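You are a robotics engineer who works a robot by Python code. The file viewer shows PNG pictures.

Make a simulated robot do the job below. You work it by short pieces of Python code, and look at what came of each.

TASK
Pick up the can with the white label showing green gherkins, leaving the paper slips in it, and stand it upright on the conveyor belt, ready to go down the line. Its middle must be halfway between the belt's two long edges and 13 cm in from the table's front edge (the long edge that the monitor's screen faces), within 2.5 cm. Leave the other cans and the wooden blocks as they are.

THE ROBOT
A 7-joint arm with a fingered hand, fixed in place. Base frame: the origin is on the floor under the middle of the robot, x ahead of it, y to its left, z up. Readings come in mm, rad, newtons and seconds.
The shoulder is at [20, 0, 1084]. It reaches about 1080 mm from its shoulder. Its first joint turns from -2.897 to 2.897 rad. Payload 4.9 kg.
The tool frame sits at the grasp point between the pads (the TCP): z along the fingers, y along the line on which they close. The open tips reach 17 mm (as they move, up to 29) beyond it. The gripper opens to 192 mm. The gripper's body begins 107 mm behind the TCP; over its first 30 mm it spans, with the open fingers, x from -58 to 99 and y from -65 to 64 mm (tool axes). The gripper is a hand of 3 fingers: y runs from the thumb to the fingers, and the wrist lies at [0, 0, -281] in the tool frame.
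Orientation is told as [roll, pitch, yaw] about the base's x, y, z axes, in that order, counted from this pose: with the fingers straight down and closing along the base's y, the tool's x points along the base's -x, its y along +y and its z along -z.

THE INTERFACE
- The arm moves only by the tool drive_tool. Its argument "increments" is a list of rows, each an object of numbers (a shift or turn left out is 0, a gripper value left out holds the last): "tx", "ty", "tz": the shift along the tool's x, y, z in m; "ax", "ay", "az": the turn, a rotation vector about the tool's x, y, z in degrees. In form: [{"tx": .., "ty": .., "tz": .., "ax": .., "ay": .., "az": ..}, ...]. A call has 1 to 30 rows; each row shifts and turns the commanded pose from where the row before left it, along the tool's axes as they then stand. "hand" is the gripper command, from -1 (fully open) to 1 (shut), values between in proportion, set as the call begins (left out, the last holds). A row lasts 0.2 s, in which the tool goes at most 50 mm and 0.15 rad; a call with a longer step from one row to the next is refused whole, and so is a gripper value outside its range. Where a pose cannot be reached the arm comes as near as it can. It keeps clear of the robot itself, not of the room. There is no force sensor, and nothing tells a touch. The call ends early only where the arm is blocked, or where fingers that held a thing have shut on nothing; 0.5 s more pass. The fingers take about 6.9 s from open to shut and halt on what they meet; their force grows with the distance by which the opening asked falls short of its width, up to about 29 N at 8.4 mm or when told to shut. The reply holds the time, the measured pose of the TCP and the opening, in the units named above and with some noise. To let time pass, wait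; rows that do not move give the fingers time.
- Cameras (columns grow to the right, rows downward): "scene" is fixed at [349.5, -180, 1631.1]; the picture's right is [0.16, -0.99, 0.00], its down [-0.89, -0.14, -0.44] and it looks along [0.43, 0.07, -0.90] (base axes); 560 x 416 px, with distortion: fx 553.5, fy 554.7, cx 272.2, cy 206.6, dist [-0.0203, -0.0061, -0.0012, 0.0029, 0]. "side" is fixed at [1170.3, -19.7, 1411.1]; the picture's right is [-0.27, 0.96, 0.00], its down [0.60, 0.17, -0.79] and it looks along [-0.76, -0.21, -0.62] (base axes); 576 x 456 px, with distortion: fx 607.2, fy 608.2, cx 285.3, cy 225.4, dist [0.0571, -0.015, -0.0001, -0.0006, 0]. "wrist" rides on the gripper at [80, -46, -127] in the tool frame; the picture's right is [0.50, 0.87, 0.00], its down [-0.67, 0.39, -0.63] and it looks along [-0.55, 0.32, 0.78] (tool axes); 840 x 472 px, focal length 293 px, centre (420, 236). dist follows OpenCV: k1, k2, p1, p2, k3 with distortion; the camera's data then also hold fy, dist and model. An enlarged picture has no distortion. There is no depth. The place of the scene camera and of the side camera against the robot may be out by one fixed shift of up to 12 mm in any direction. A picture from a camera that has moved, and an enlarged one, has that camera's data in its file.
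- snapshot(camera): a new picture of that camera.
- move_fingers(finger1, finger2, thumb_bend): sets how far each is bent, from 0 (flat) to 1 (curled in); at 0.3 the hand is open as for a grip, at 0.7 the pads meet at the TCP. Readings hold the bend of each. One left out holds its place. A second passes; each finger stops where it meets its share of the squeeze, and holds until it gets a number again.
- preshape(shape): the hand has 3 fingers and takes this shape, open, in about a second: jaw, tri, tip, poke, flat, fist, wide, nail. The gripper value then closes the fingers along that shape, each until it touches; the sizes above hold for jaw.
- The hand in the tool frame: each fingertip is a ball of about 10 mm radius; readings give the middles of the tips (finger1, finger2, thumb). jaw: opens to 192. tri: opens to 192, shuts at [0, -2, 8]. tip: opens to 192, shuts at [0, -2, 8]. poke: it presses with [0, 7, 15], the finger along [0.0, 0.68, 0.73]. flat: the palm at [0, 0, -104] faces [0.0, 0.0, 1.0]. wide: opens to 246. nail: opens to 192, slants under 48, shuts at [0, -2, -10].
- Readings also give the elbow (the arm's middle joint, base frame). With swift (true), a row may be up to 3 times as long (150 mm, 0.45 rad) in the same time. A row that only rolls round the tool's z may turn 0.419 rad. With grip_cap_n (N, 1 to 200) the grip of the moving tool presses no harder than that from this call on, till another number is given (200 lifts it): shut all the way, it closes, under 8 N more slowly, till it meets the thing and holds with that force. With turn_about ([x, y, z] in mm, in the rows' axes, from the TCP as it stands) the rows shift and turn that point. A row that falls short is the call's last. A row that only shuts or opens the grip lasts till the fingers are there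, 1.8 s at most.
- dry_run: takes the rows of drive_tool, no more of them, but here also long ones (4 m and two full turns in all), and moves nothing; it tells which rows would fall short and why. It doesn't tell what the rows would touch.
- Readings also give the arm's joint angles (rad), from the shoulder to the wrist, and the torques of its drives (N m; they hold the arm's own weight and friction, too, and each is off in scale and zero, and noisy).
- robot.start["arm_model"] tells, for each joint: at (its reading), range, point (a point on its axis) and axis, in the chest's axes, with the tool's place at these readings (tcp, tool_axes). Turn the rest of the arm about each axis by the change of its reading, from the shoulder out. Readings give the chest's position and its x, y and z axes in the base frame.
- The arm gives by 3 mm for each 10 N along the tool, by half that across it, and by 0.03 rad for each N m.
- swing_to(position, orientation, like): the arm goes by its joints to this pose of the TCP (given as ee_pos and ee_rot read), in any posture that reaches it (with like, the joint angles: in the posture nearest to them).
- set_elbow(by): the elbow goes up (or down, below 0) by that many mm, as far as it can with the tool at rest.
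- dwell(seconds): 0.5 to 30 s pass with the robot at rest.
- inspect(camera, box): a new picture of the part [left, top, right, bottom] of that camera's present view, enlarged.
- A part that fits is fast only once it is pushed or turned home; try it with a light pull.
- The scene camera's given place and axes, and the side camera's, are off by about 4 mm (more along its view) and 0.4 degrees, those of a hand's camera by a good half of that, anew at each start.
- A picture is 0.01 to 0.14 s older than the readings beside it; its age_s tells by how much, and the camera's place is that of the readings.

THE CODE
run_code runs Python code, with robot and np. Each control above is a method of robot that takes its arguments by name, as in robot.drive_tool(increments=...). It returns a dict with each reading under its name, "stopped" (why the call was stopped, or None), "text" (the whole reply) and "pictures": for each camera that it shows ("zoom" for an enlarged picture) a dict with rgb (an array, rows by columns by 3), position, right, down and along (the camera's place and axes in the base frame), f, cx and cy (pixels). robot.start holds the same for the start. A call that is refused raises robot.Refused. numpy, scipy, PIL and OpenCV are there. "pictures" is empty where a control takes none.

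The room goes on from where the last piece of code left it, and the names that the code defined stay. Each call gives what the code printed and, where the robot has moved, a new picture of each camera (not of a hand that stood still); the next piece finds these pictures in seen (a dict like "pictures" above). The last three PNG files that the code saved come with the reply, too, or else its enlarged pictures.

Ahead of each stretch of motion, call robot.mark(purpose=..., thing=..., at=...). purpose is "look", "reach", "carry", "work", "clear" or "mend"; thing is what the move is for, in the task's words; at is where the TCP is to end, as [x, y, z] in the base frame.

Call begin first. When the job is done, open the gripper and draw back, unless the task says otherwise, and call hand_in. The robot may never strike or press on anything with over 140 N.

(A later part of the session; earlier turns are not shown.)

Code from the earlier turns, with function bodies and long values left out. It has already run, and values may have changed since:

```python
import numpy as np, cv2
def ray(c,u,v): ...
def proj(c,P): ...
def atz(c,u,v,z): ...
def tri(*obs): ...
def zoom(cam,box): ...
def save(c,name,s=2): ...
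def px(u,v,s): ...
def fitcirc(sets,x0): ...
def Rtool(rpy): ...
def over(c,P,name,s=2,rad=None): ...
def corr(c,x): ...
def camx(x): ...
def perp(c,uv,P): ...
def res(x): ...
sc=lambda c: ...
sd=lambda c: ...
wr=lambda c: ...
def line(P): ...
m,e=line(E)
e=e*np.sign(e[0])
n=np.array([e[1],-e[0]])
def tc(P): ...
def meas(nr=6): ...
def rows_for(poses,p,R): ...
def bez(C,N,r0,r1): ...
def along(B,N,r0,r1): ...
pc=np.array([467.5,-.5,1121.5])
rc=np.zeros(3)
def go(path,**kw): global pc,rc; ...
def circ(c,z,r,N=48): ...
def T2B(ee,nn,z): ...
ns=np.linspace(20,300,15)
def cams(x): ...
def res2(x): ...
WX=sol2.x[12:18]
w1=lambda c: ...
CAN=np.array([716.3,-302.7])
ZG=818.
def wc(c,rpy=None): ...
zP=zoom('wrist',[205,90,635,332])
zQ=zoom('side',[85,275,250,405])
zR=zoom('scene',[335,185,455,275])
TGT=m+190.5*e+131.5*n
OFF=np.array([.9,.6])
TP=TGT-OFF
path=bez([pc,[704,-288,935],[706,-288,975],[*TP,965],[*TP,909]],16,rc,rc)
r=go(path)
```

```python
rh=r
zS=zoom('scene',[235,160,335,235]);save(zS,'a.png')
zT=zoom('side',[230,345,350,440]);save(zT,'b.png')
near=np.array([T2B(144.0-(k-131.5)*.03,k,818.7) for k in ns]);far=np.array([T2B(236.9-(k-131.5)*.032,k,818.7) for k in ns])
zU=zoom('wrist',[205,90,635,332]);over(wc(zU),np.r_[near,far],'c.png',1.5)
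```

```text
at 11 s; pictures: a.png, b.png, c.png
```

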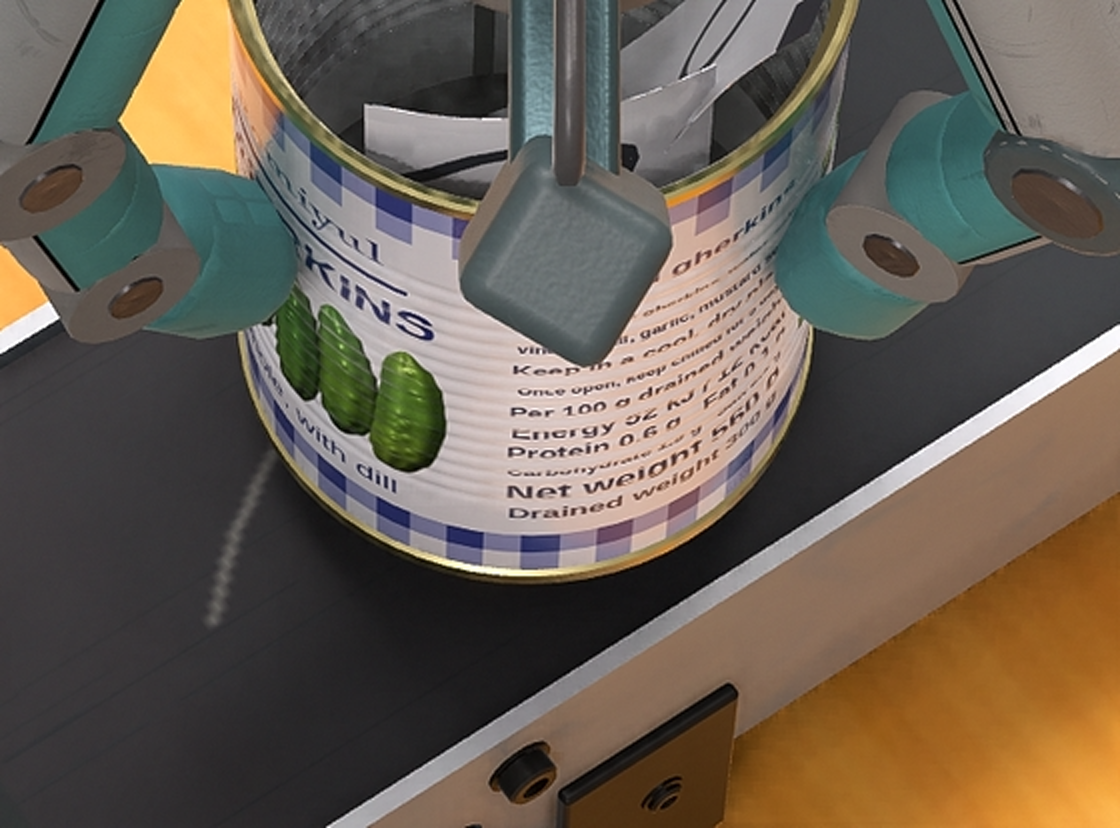

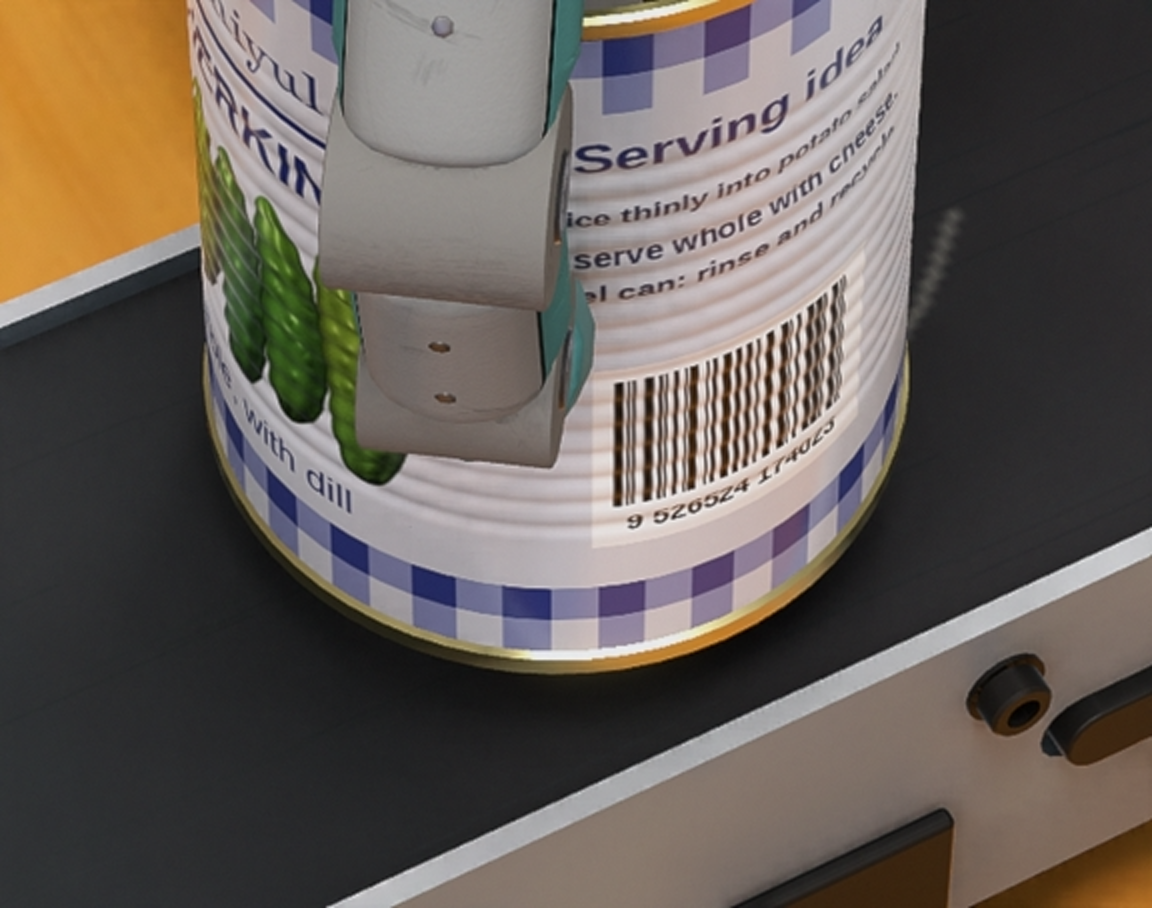

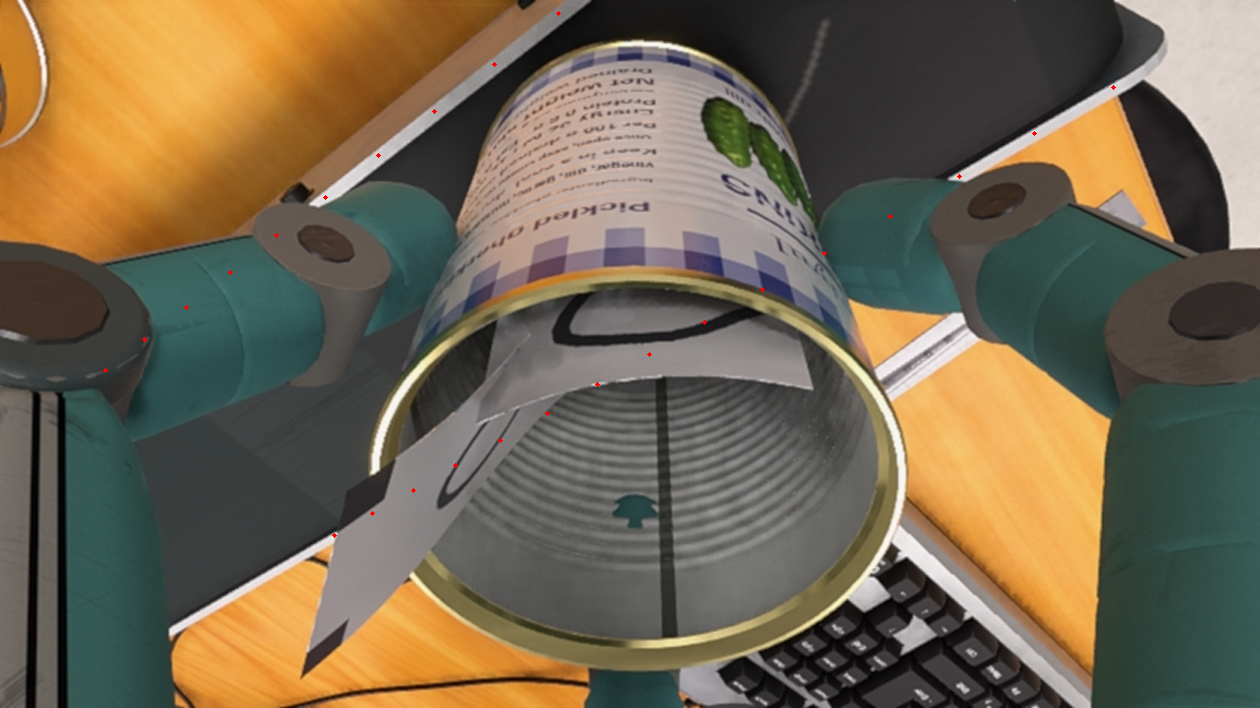

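```python
bS=[(240,360),(268,440),(330,512),(420,565),(530,585),(630,570),(720,520),(780,448),(811,360)]
bT=[(203,390),(222,480),(290,578),(400,645),(480,668),(560,675),(660,664),(760,626),(840,560),(895,470),(910,385)]
f,rs=fitcirc([(sc(zS),2,bS),(sd(zT),2,bT)],[750,-130,830,40]);print(f,rs,tc(f))
print('near inner',tc(np.array([atz(sc(zS),*px(u,v,2),818.7) for u,v in [(328,826),(700,590),(1118,323)]])).tolist())
print('far inner',tc(np.array([atz(sd(zT),*px(u,v,2),818.7) for u,v in [(328,906),(750,712),(1150,528)]])).tolist())
# scratch end seen from close wrist view and both fixed cameras
print(tri((sc(zS),*px(213,622,2)),(sd(zT),*px(954,213,2)),(wc(zU),*px(826,22,1.5))))
```

```text
[ 756.8 -132.5  830.9   42. ] [-0.1 -0.2 -0.4 -0.2  0.1  0.4  0.2 -0.1 -0.  -0.1 -0.   0.1 -0.2 -0.2 -0.2  0.1  0.3  0.2  0.2  0.2] [[190.9 131.1]]
near inner [[147.9, 64.4], [146.0, 129.5], [143.9, 205.7]]
far inner [[233.7, 184.4], [235.4, 130.4], [237.1, 76.2]]
(array([709.5, -93.6, 816. ]), [0.3, 0.1, 0.3])
at 11 s; pictures: none, as the robot has not moved
```

```python
robot.mark(purpose='carry',thing='can with the white label showing green gherkins',at=[float(TP[0]),float(TP[1]),894.])
r=go(bez([pc,[*TP,894.]],4,rc,rc))
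zS2=zoom('scene',[235,160,335,235]);over(sc(zS2),circ(TGT,816.3,42),'a.png')
zT2=zoom('side',[230,345,350,440]);over(sd(zT2),circ(TGT,816.3,42),'b.png')
```

```text
time_s: 12.3
ee_pos: [755.4, -133.2, 895.0]
ee_rot: [-0.001, 0.003, -0.383]
finger_gap: 76.4
shape: jaw
bend: [0.54, 0.54, 0.54]
fingertips: [[41.8, 24.4, 8.3], [-42.3, 23.6, 7.1], [-0.3, -46.8, 8.7]]
joint angles: [0.089, 0.972, 0.093, 0.747, 0.0, 1.33, -1.278]
joint torques: [1.63, -33.13, -28.43, -14.8, -1.04, 0.17, -0.18]
elbow: [347.5, -30.1, 1238.4]
joints allow a turn about the tool's z of: [4.189, -1.745]
chest position: [1.0, 0.3, 1083.6]
chest axes: [[1.0, 0.0002, -0.0001], [-0.0002, 1.0, 0.0], [0.0001, 0.0, 1.0]]
cmd [ 755.89326645 -133.68106236  894.        ] [ 0.          0.         -0.38397244]
at 12 s; pictures: scene, wrist, side, a.png, b.png
```

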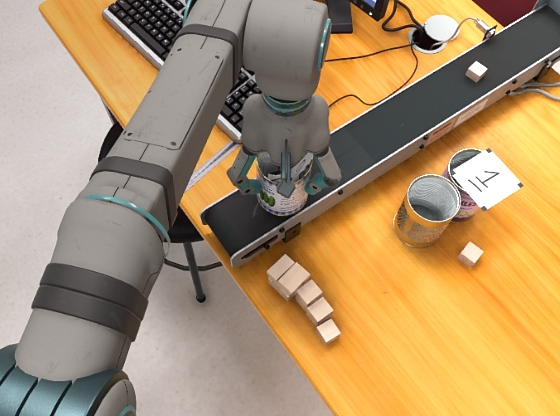

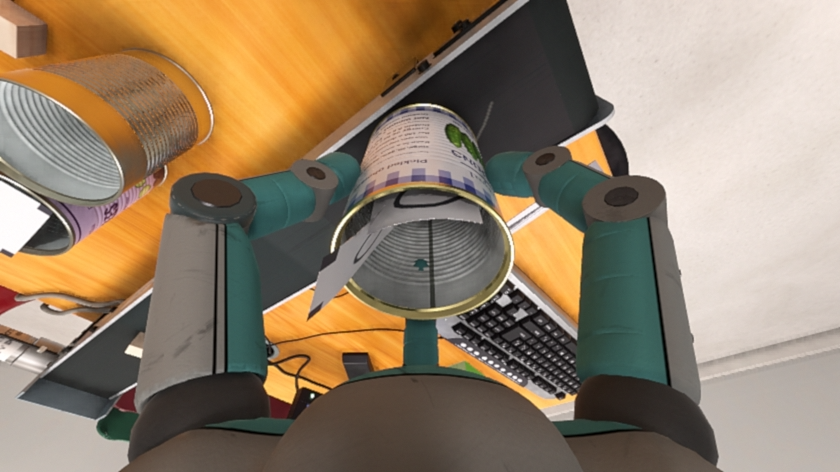

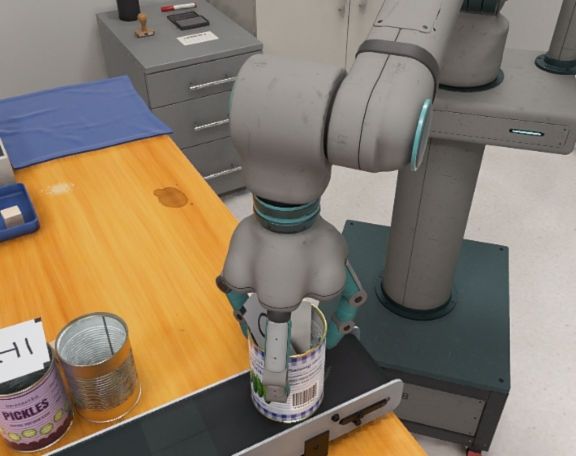

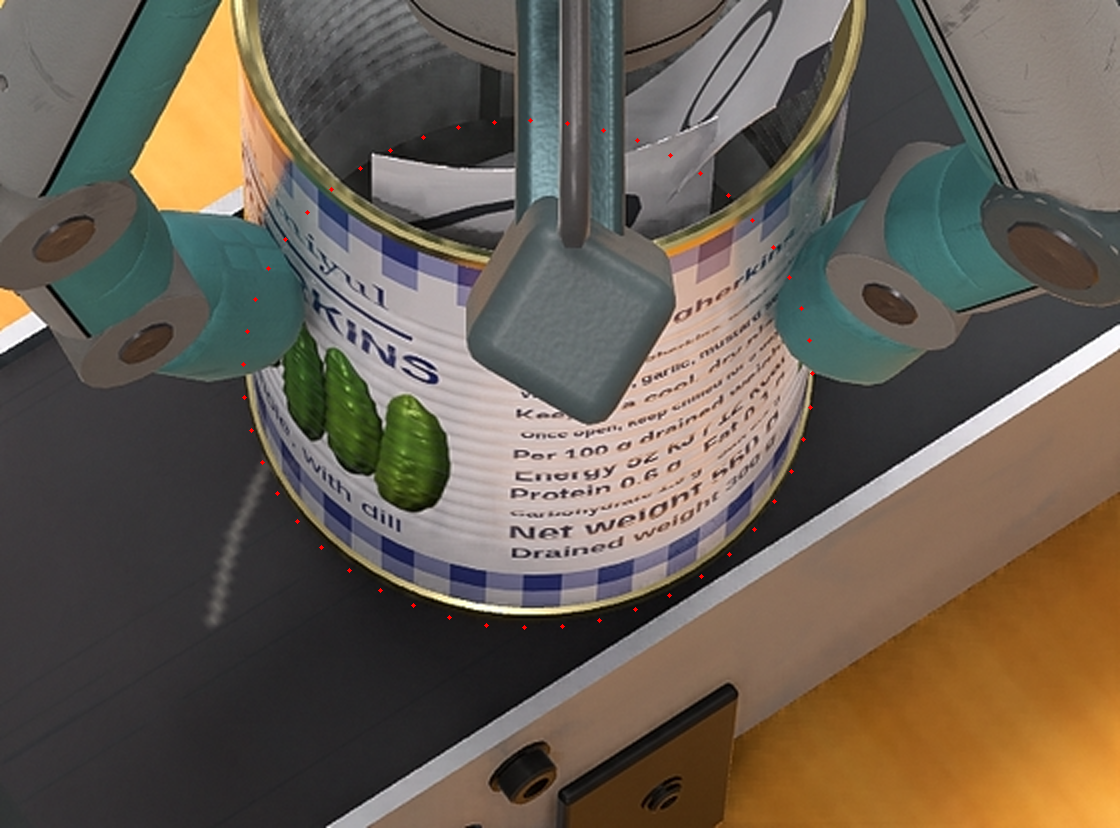

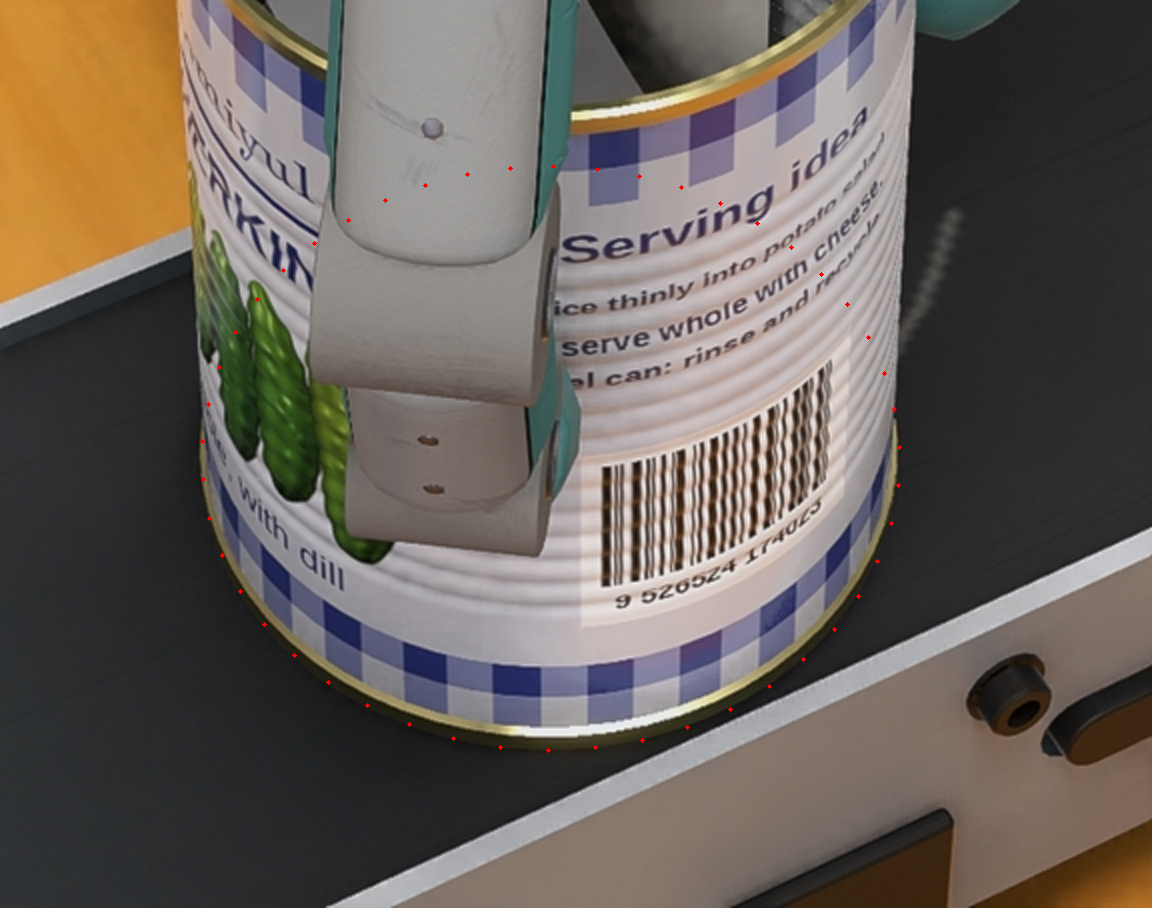

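```python
END=[680.,-110.,1060.]
path=bez([pc,[*TP,990],[*TP,1045],END],10,rc,rc)
print([q.round().tolist() for q,_ in path])
print(robot.dry_run(increments=rows_for(path,pc,Rtool(rc)))['text'])
robot.mark(purpose='clear',thing='can with the white label showing green gherkins',at=END)
r=go([(pc,rc)],hand=-1)
assert r['finger_gap']>105
r=go(path,hand=-1)
zV=zoom('scene',[215,135,355,240]);save(zV,'a.png')
zW=zoom('side',[185,275,395,441]);save(zW,'b.png')
zX=zoom('scene',[330,130,540,286]);save(zX,'c.png',1)
```

```text
[[756.0, -134.0, 899.0], [756.0, -134.0, 914.0], [756.0, -134.0, 937.0], [754.0, -133.0, 965.0], [750.0, -132.0, 997.0], [738.0, -128.0, 1026.0], [718.0, -122.0, 1046.0], [698.0, -116.0, 1055.0], [685.0, -111.0, 1059.0], [680.0, -110.0, 1060.0]]
every row is in reach
fingertips at the last pose, as now bent (base frame): [[650.0, -72.0, 1052.0], [728.0, -104.0, 1053.0], [662.0, -154.0, 1052.0]]
time_s: 14.1
ee_pos: [755.4, -133.4, 894.8]
ee_rot: [-0.001, 0.003, -0.383]
finger_gap: 192.0
shape: jaw
bend: [0.3, 0.3, 0.3]
fingertips: [[92.6, 52.6, 8.0], [-92.3, 53.2, 6.5], [-0.1, -105.9, 8.0]]
joint angles: [0.089, 0.972, 0.093, 0.749, 0.0, 1.33, -1.278]
joint torques: [0.75, -33.64, -28.75, -14.78, -0.96, 0.09, -0.13]
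elbow: [347.5, -30.1, 1238.4]
joints allow a turn about the tool's z of: [4.189, -1.745]
chest position: [1.0, 0.3, 1083.6]
chest axes: [[1.0, 0.0002, -0.0001], [-0.0002, 1.0, 0.0], [0.0001, 0.0, 1.0]]
cmd [ 755.89326645 -133.68106236  894.        ] [ 0.          0.         -0.38397244]
time_s: 16.5
ee_pos: [680.1, -111.8, 1061.6]
ee_rot: [-0.001, 0.001, -0.383]
finger_gap: 192.0
shape: jaw
bend: [0.3, 0.3, 0.3]
fingertips: [[92.6, 52.6, 8.0], [-92.3, 53.2, 6.5], [-0.1, -105.9, 8.0]]
joint angles: [0.065, 0.578, 0.099, 1.012, 0.0, 1.452, -1.251]
joint torques: [0.38, -28.28, -26.83, -15.22, -0.94, 0.14, -0.1]
elbow: [262.3, -15.5, 1352.7]
joints allow a turn about the tool's z of: [4.189, -1.745]
chest position: [1.0, 0.3, 1083.6]
chest axes: [[1.0, 0.0002, -0.0001], [-0.0002, 1.0, 0.0], [0.0001, 0.0, 1.0]]
cmd [ 680. -110. 1060.] [ 0.          0.         -0.38397244]
at 16 s; pictures: scene, wrist, side, a.png, b.png, c.png
```

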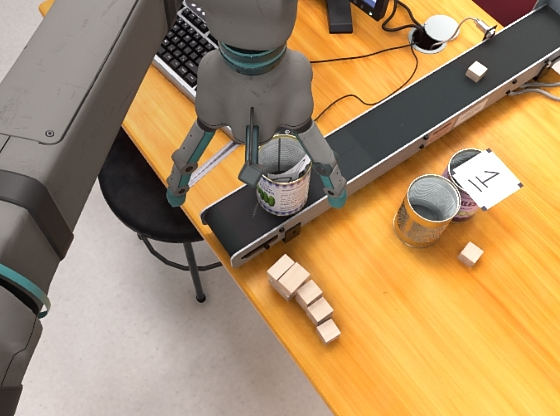

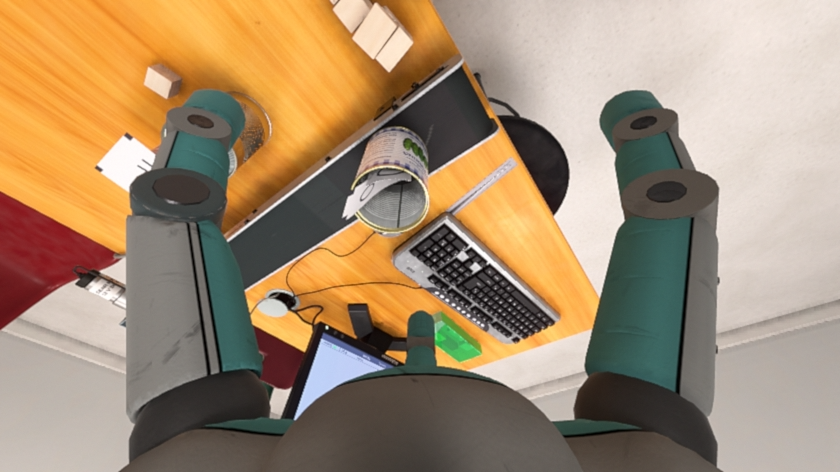

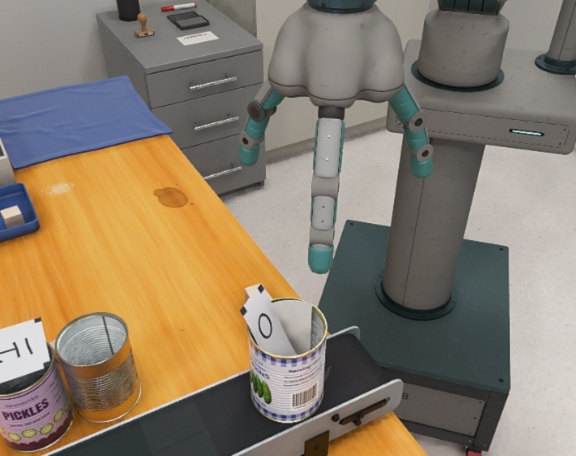

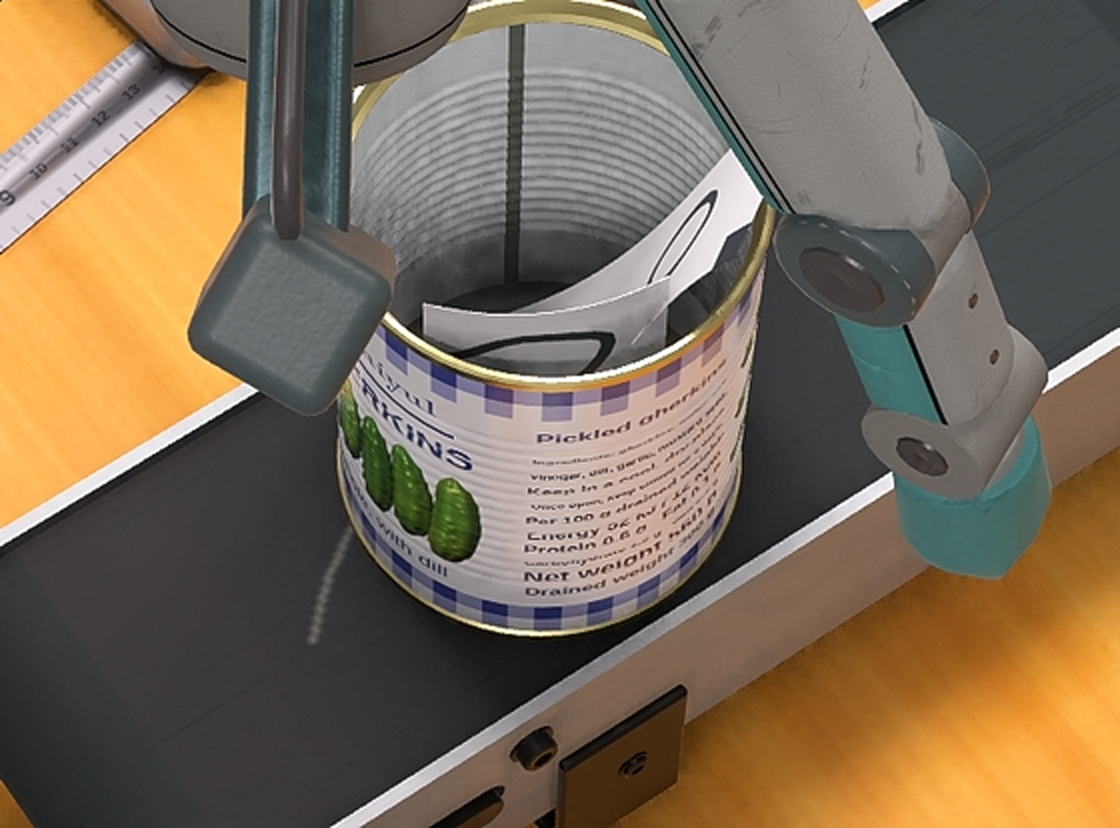

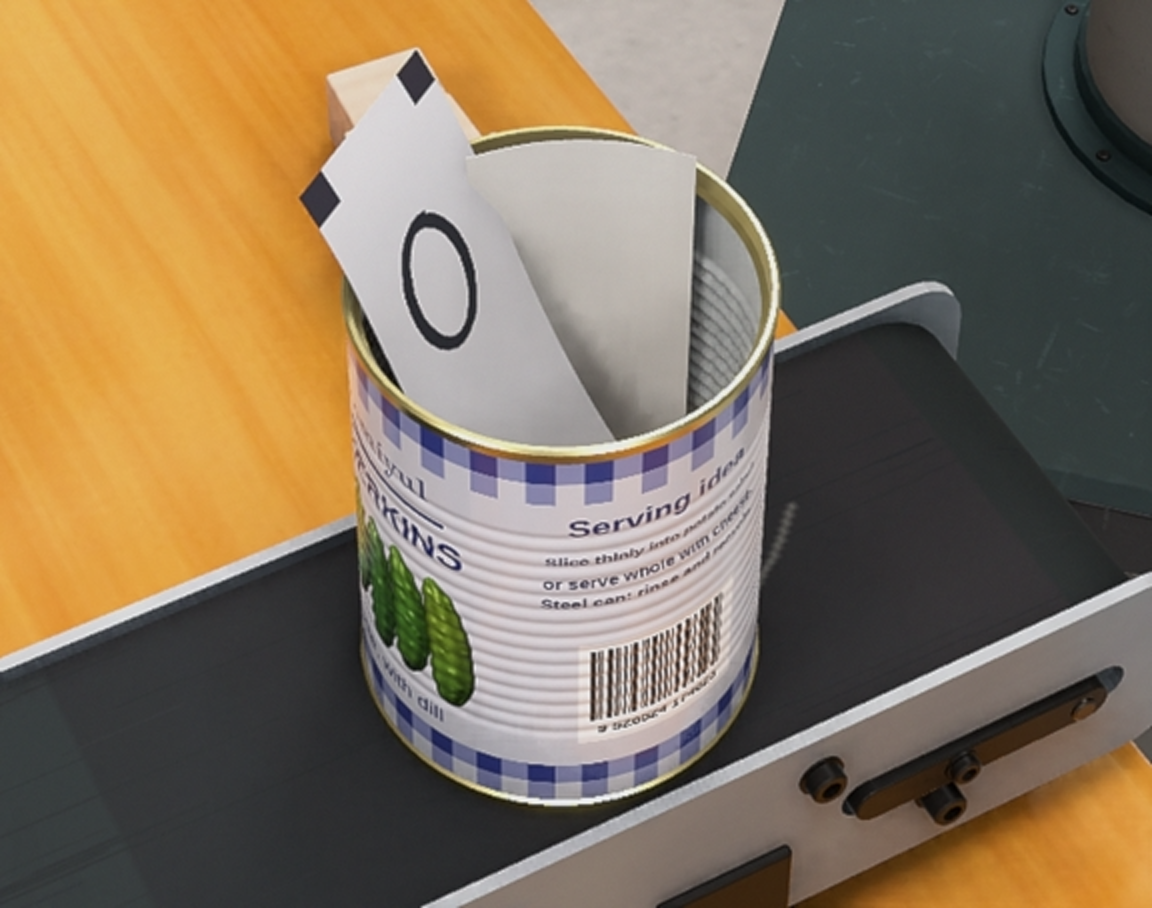

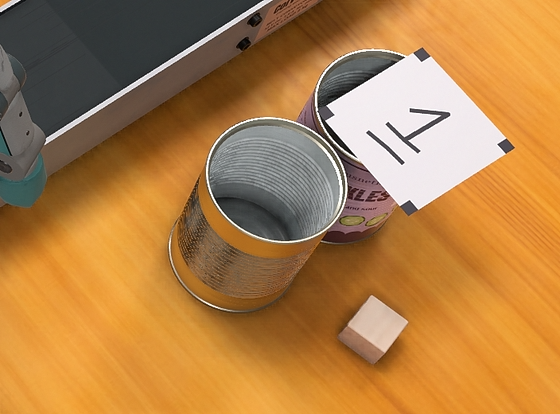

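```python
b,_=fitcirc([(sc(zV),2,[(339,485),(365,550),(430,610),(540,641),(640,617),(710,560),(741,490)]),(sd(zW),2,[(360,660),(390,735),(460,790),(560,811),(660,790),(730,730),(759,650)])],[756,-133,817,42])
t,_=fitcirc([(sc(zV),2,[(420,352),(480,380),(560,388),(650,368),(730,313),(771,235),(480,4)]),(sd(zW),2,[(560,126),(640,135),(730,184),(780,285),(750,378),(670,438),(560,458),(450,436),(372,380),(343,305)])],[756,-133,925,42])
print('foot',b,tc(b),'rim',t,tc(t),'belt centre e=190.7, table edge n~2')
print('tilt deg',np.degrees(np.arctan2(np.linalg.norm(t[:2]-b[:2]),t[2]-b[2])))
```

```text
foot [ 757.5 -133.6  817.3   42.1] [[190.6 132.4]] rim [ 757.2 -133.4  926.8   42. ] [[190.6 132. ]] belt centre e=190.7, table edge n~2
tilt deg 0.18865947425261712
at 16 s; pictures: none, as the robot has not moved
```

Request:
hand_in()

```text
Handed in.
```

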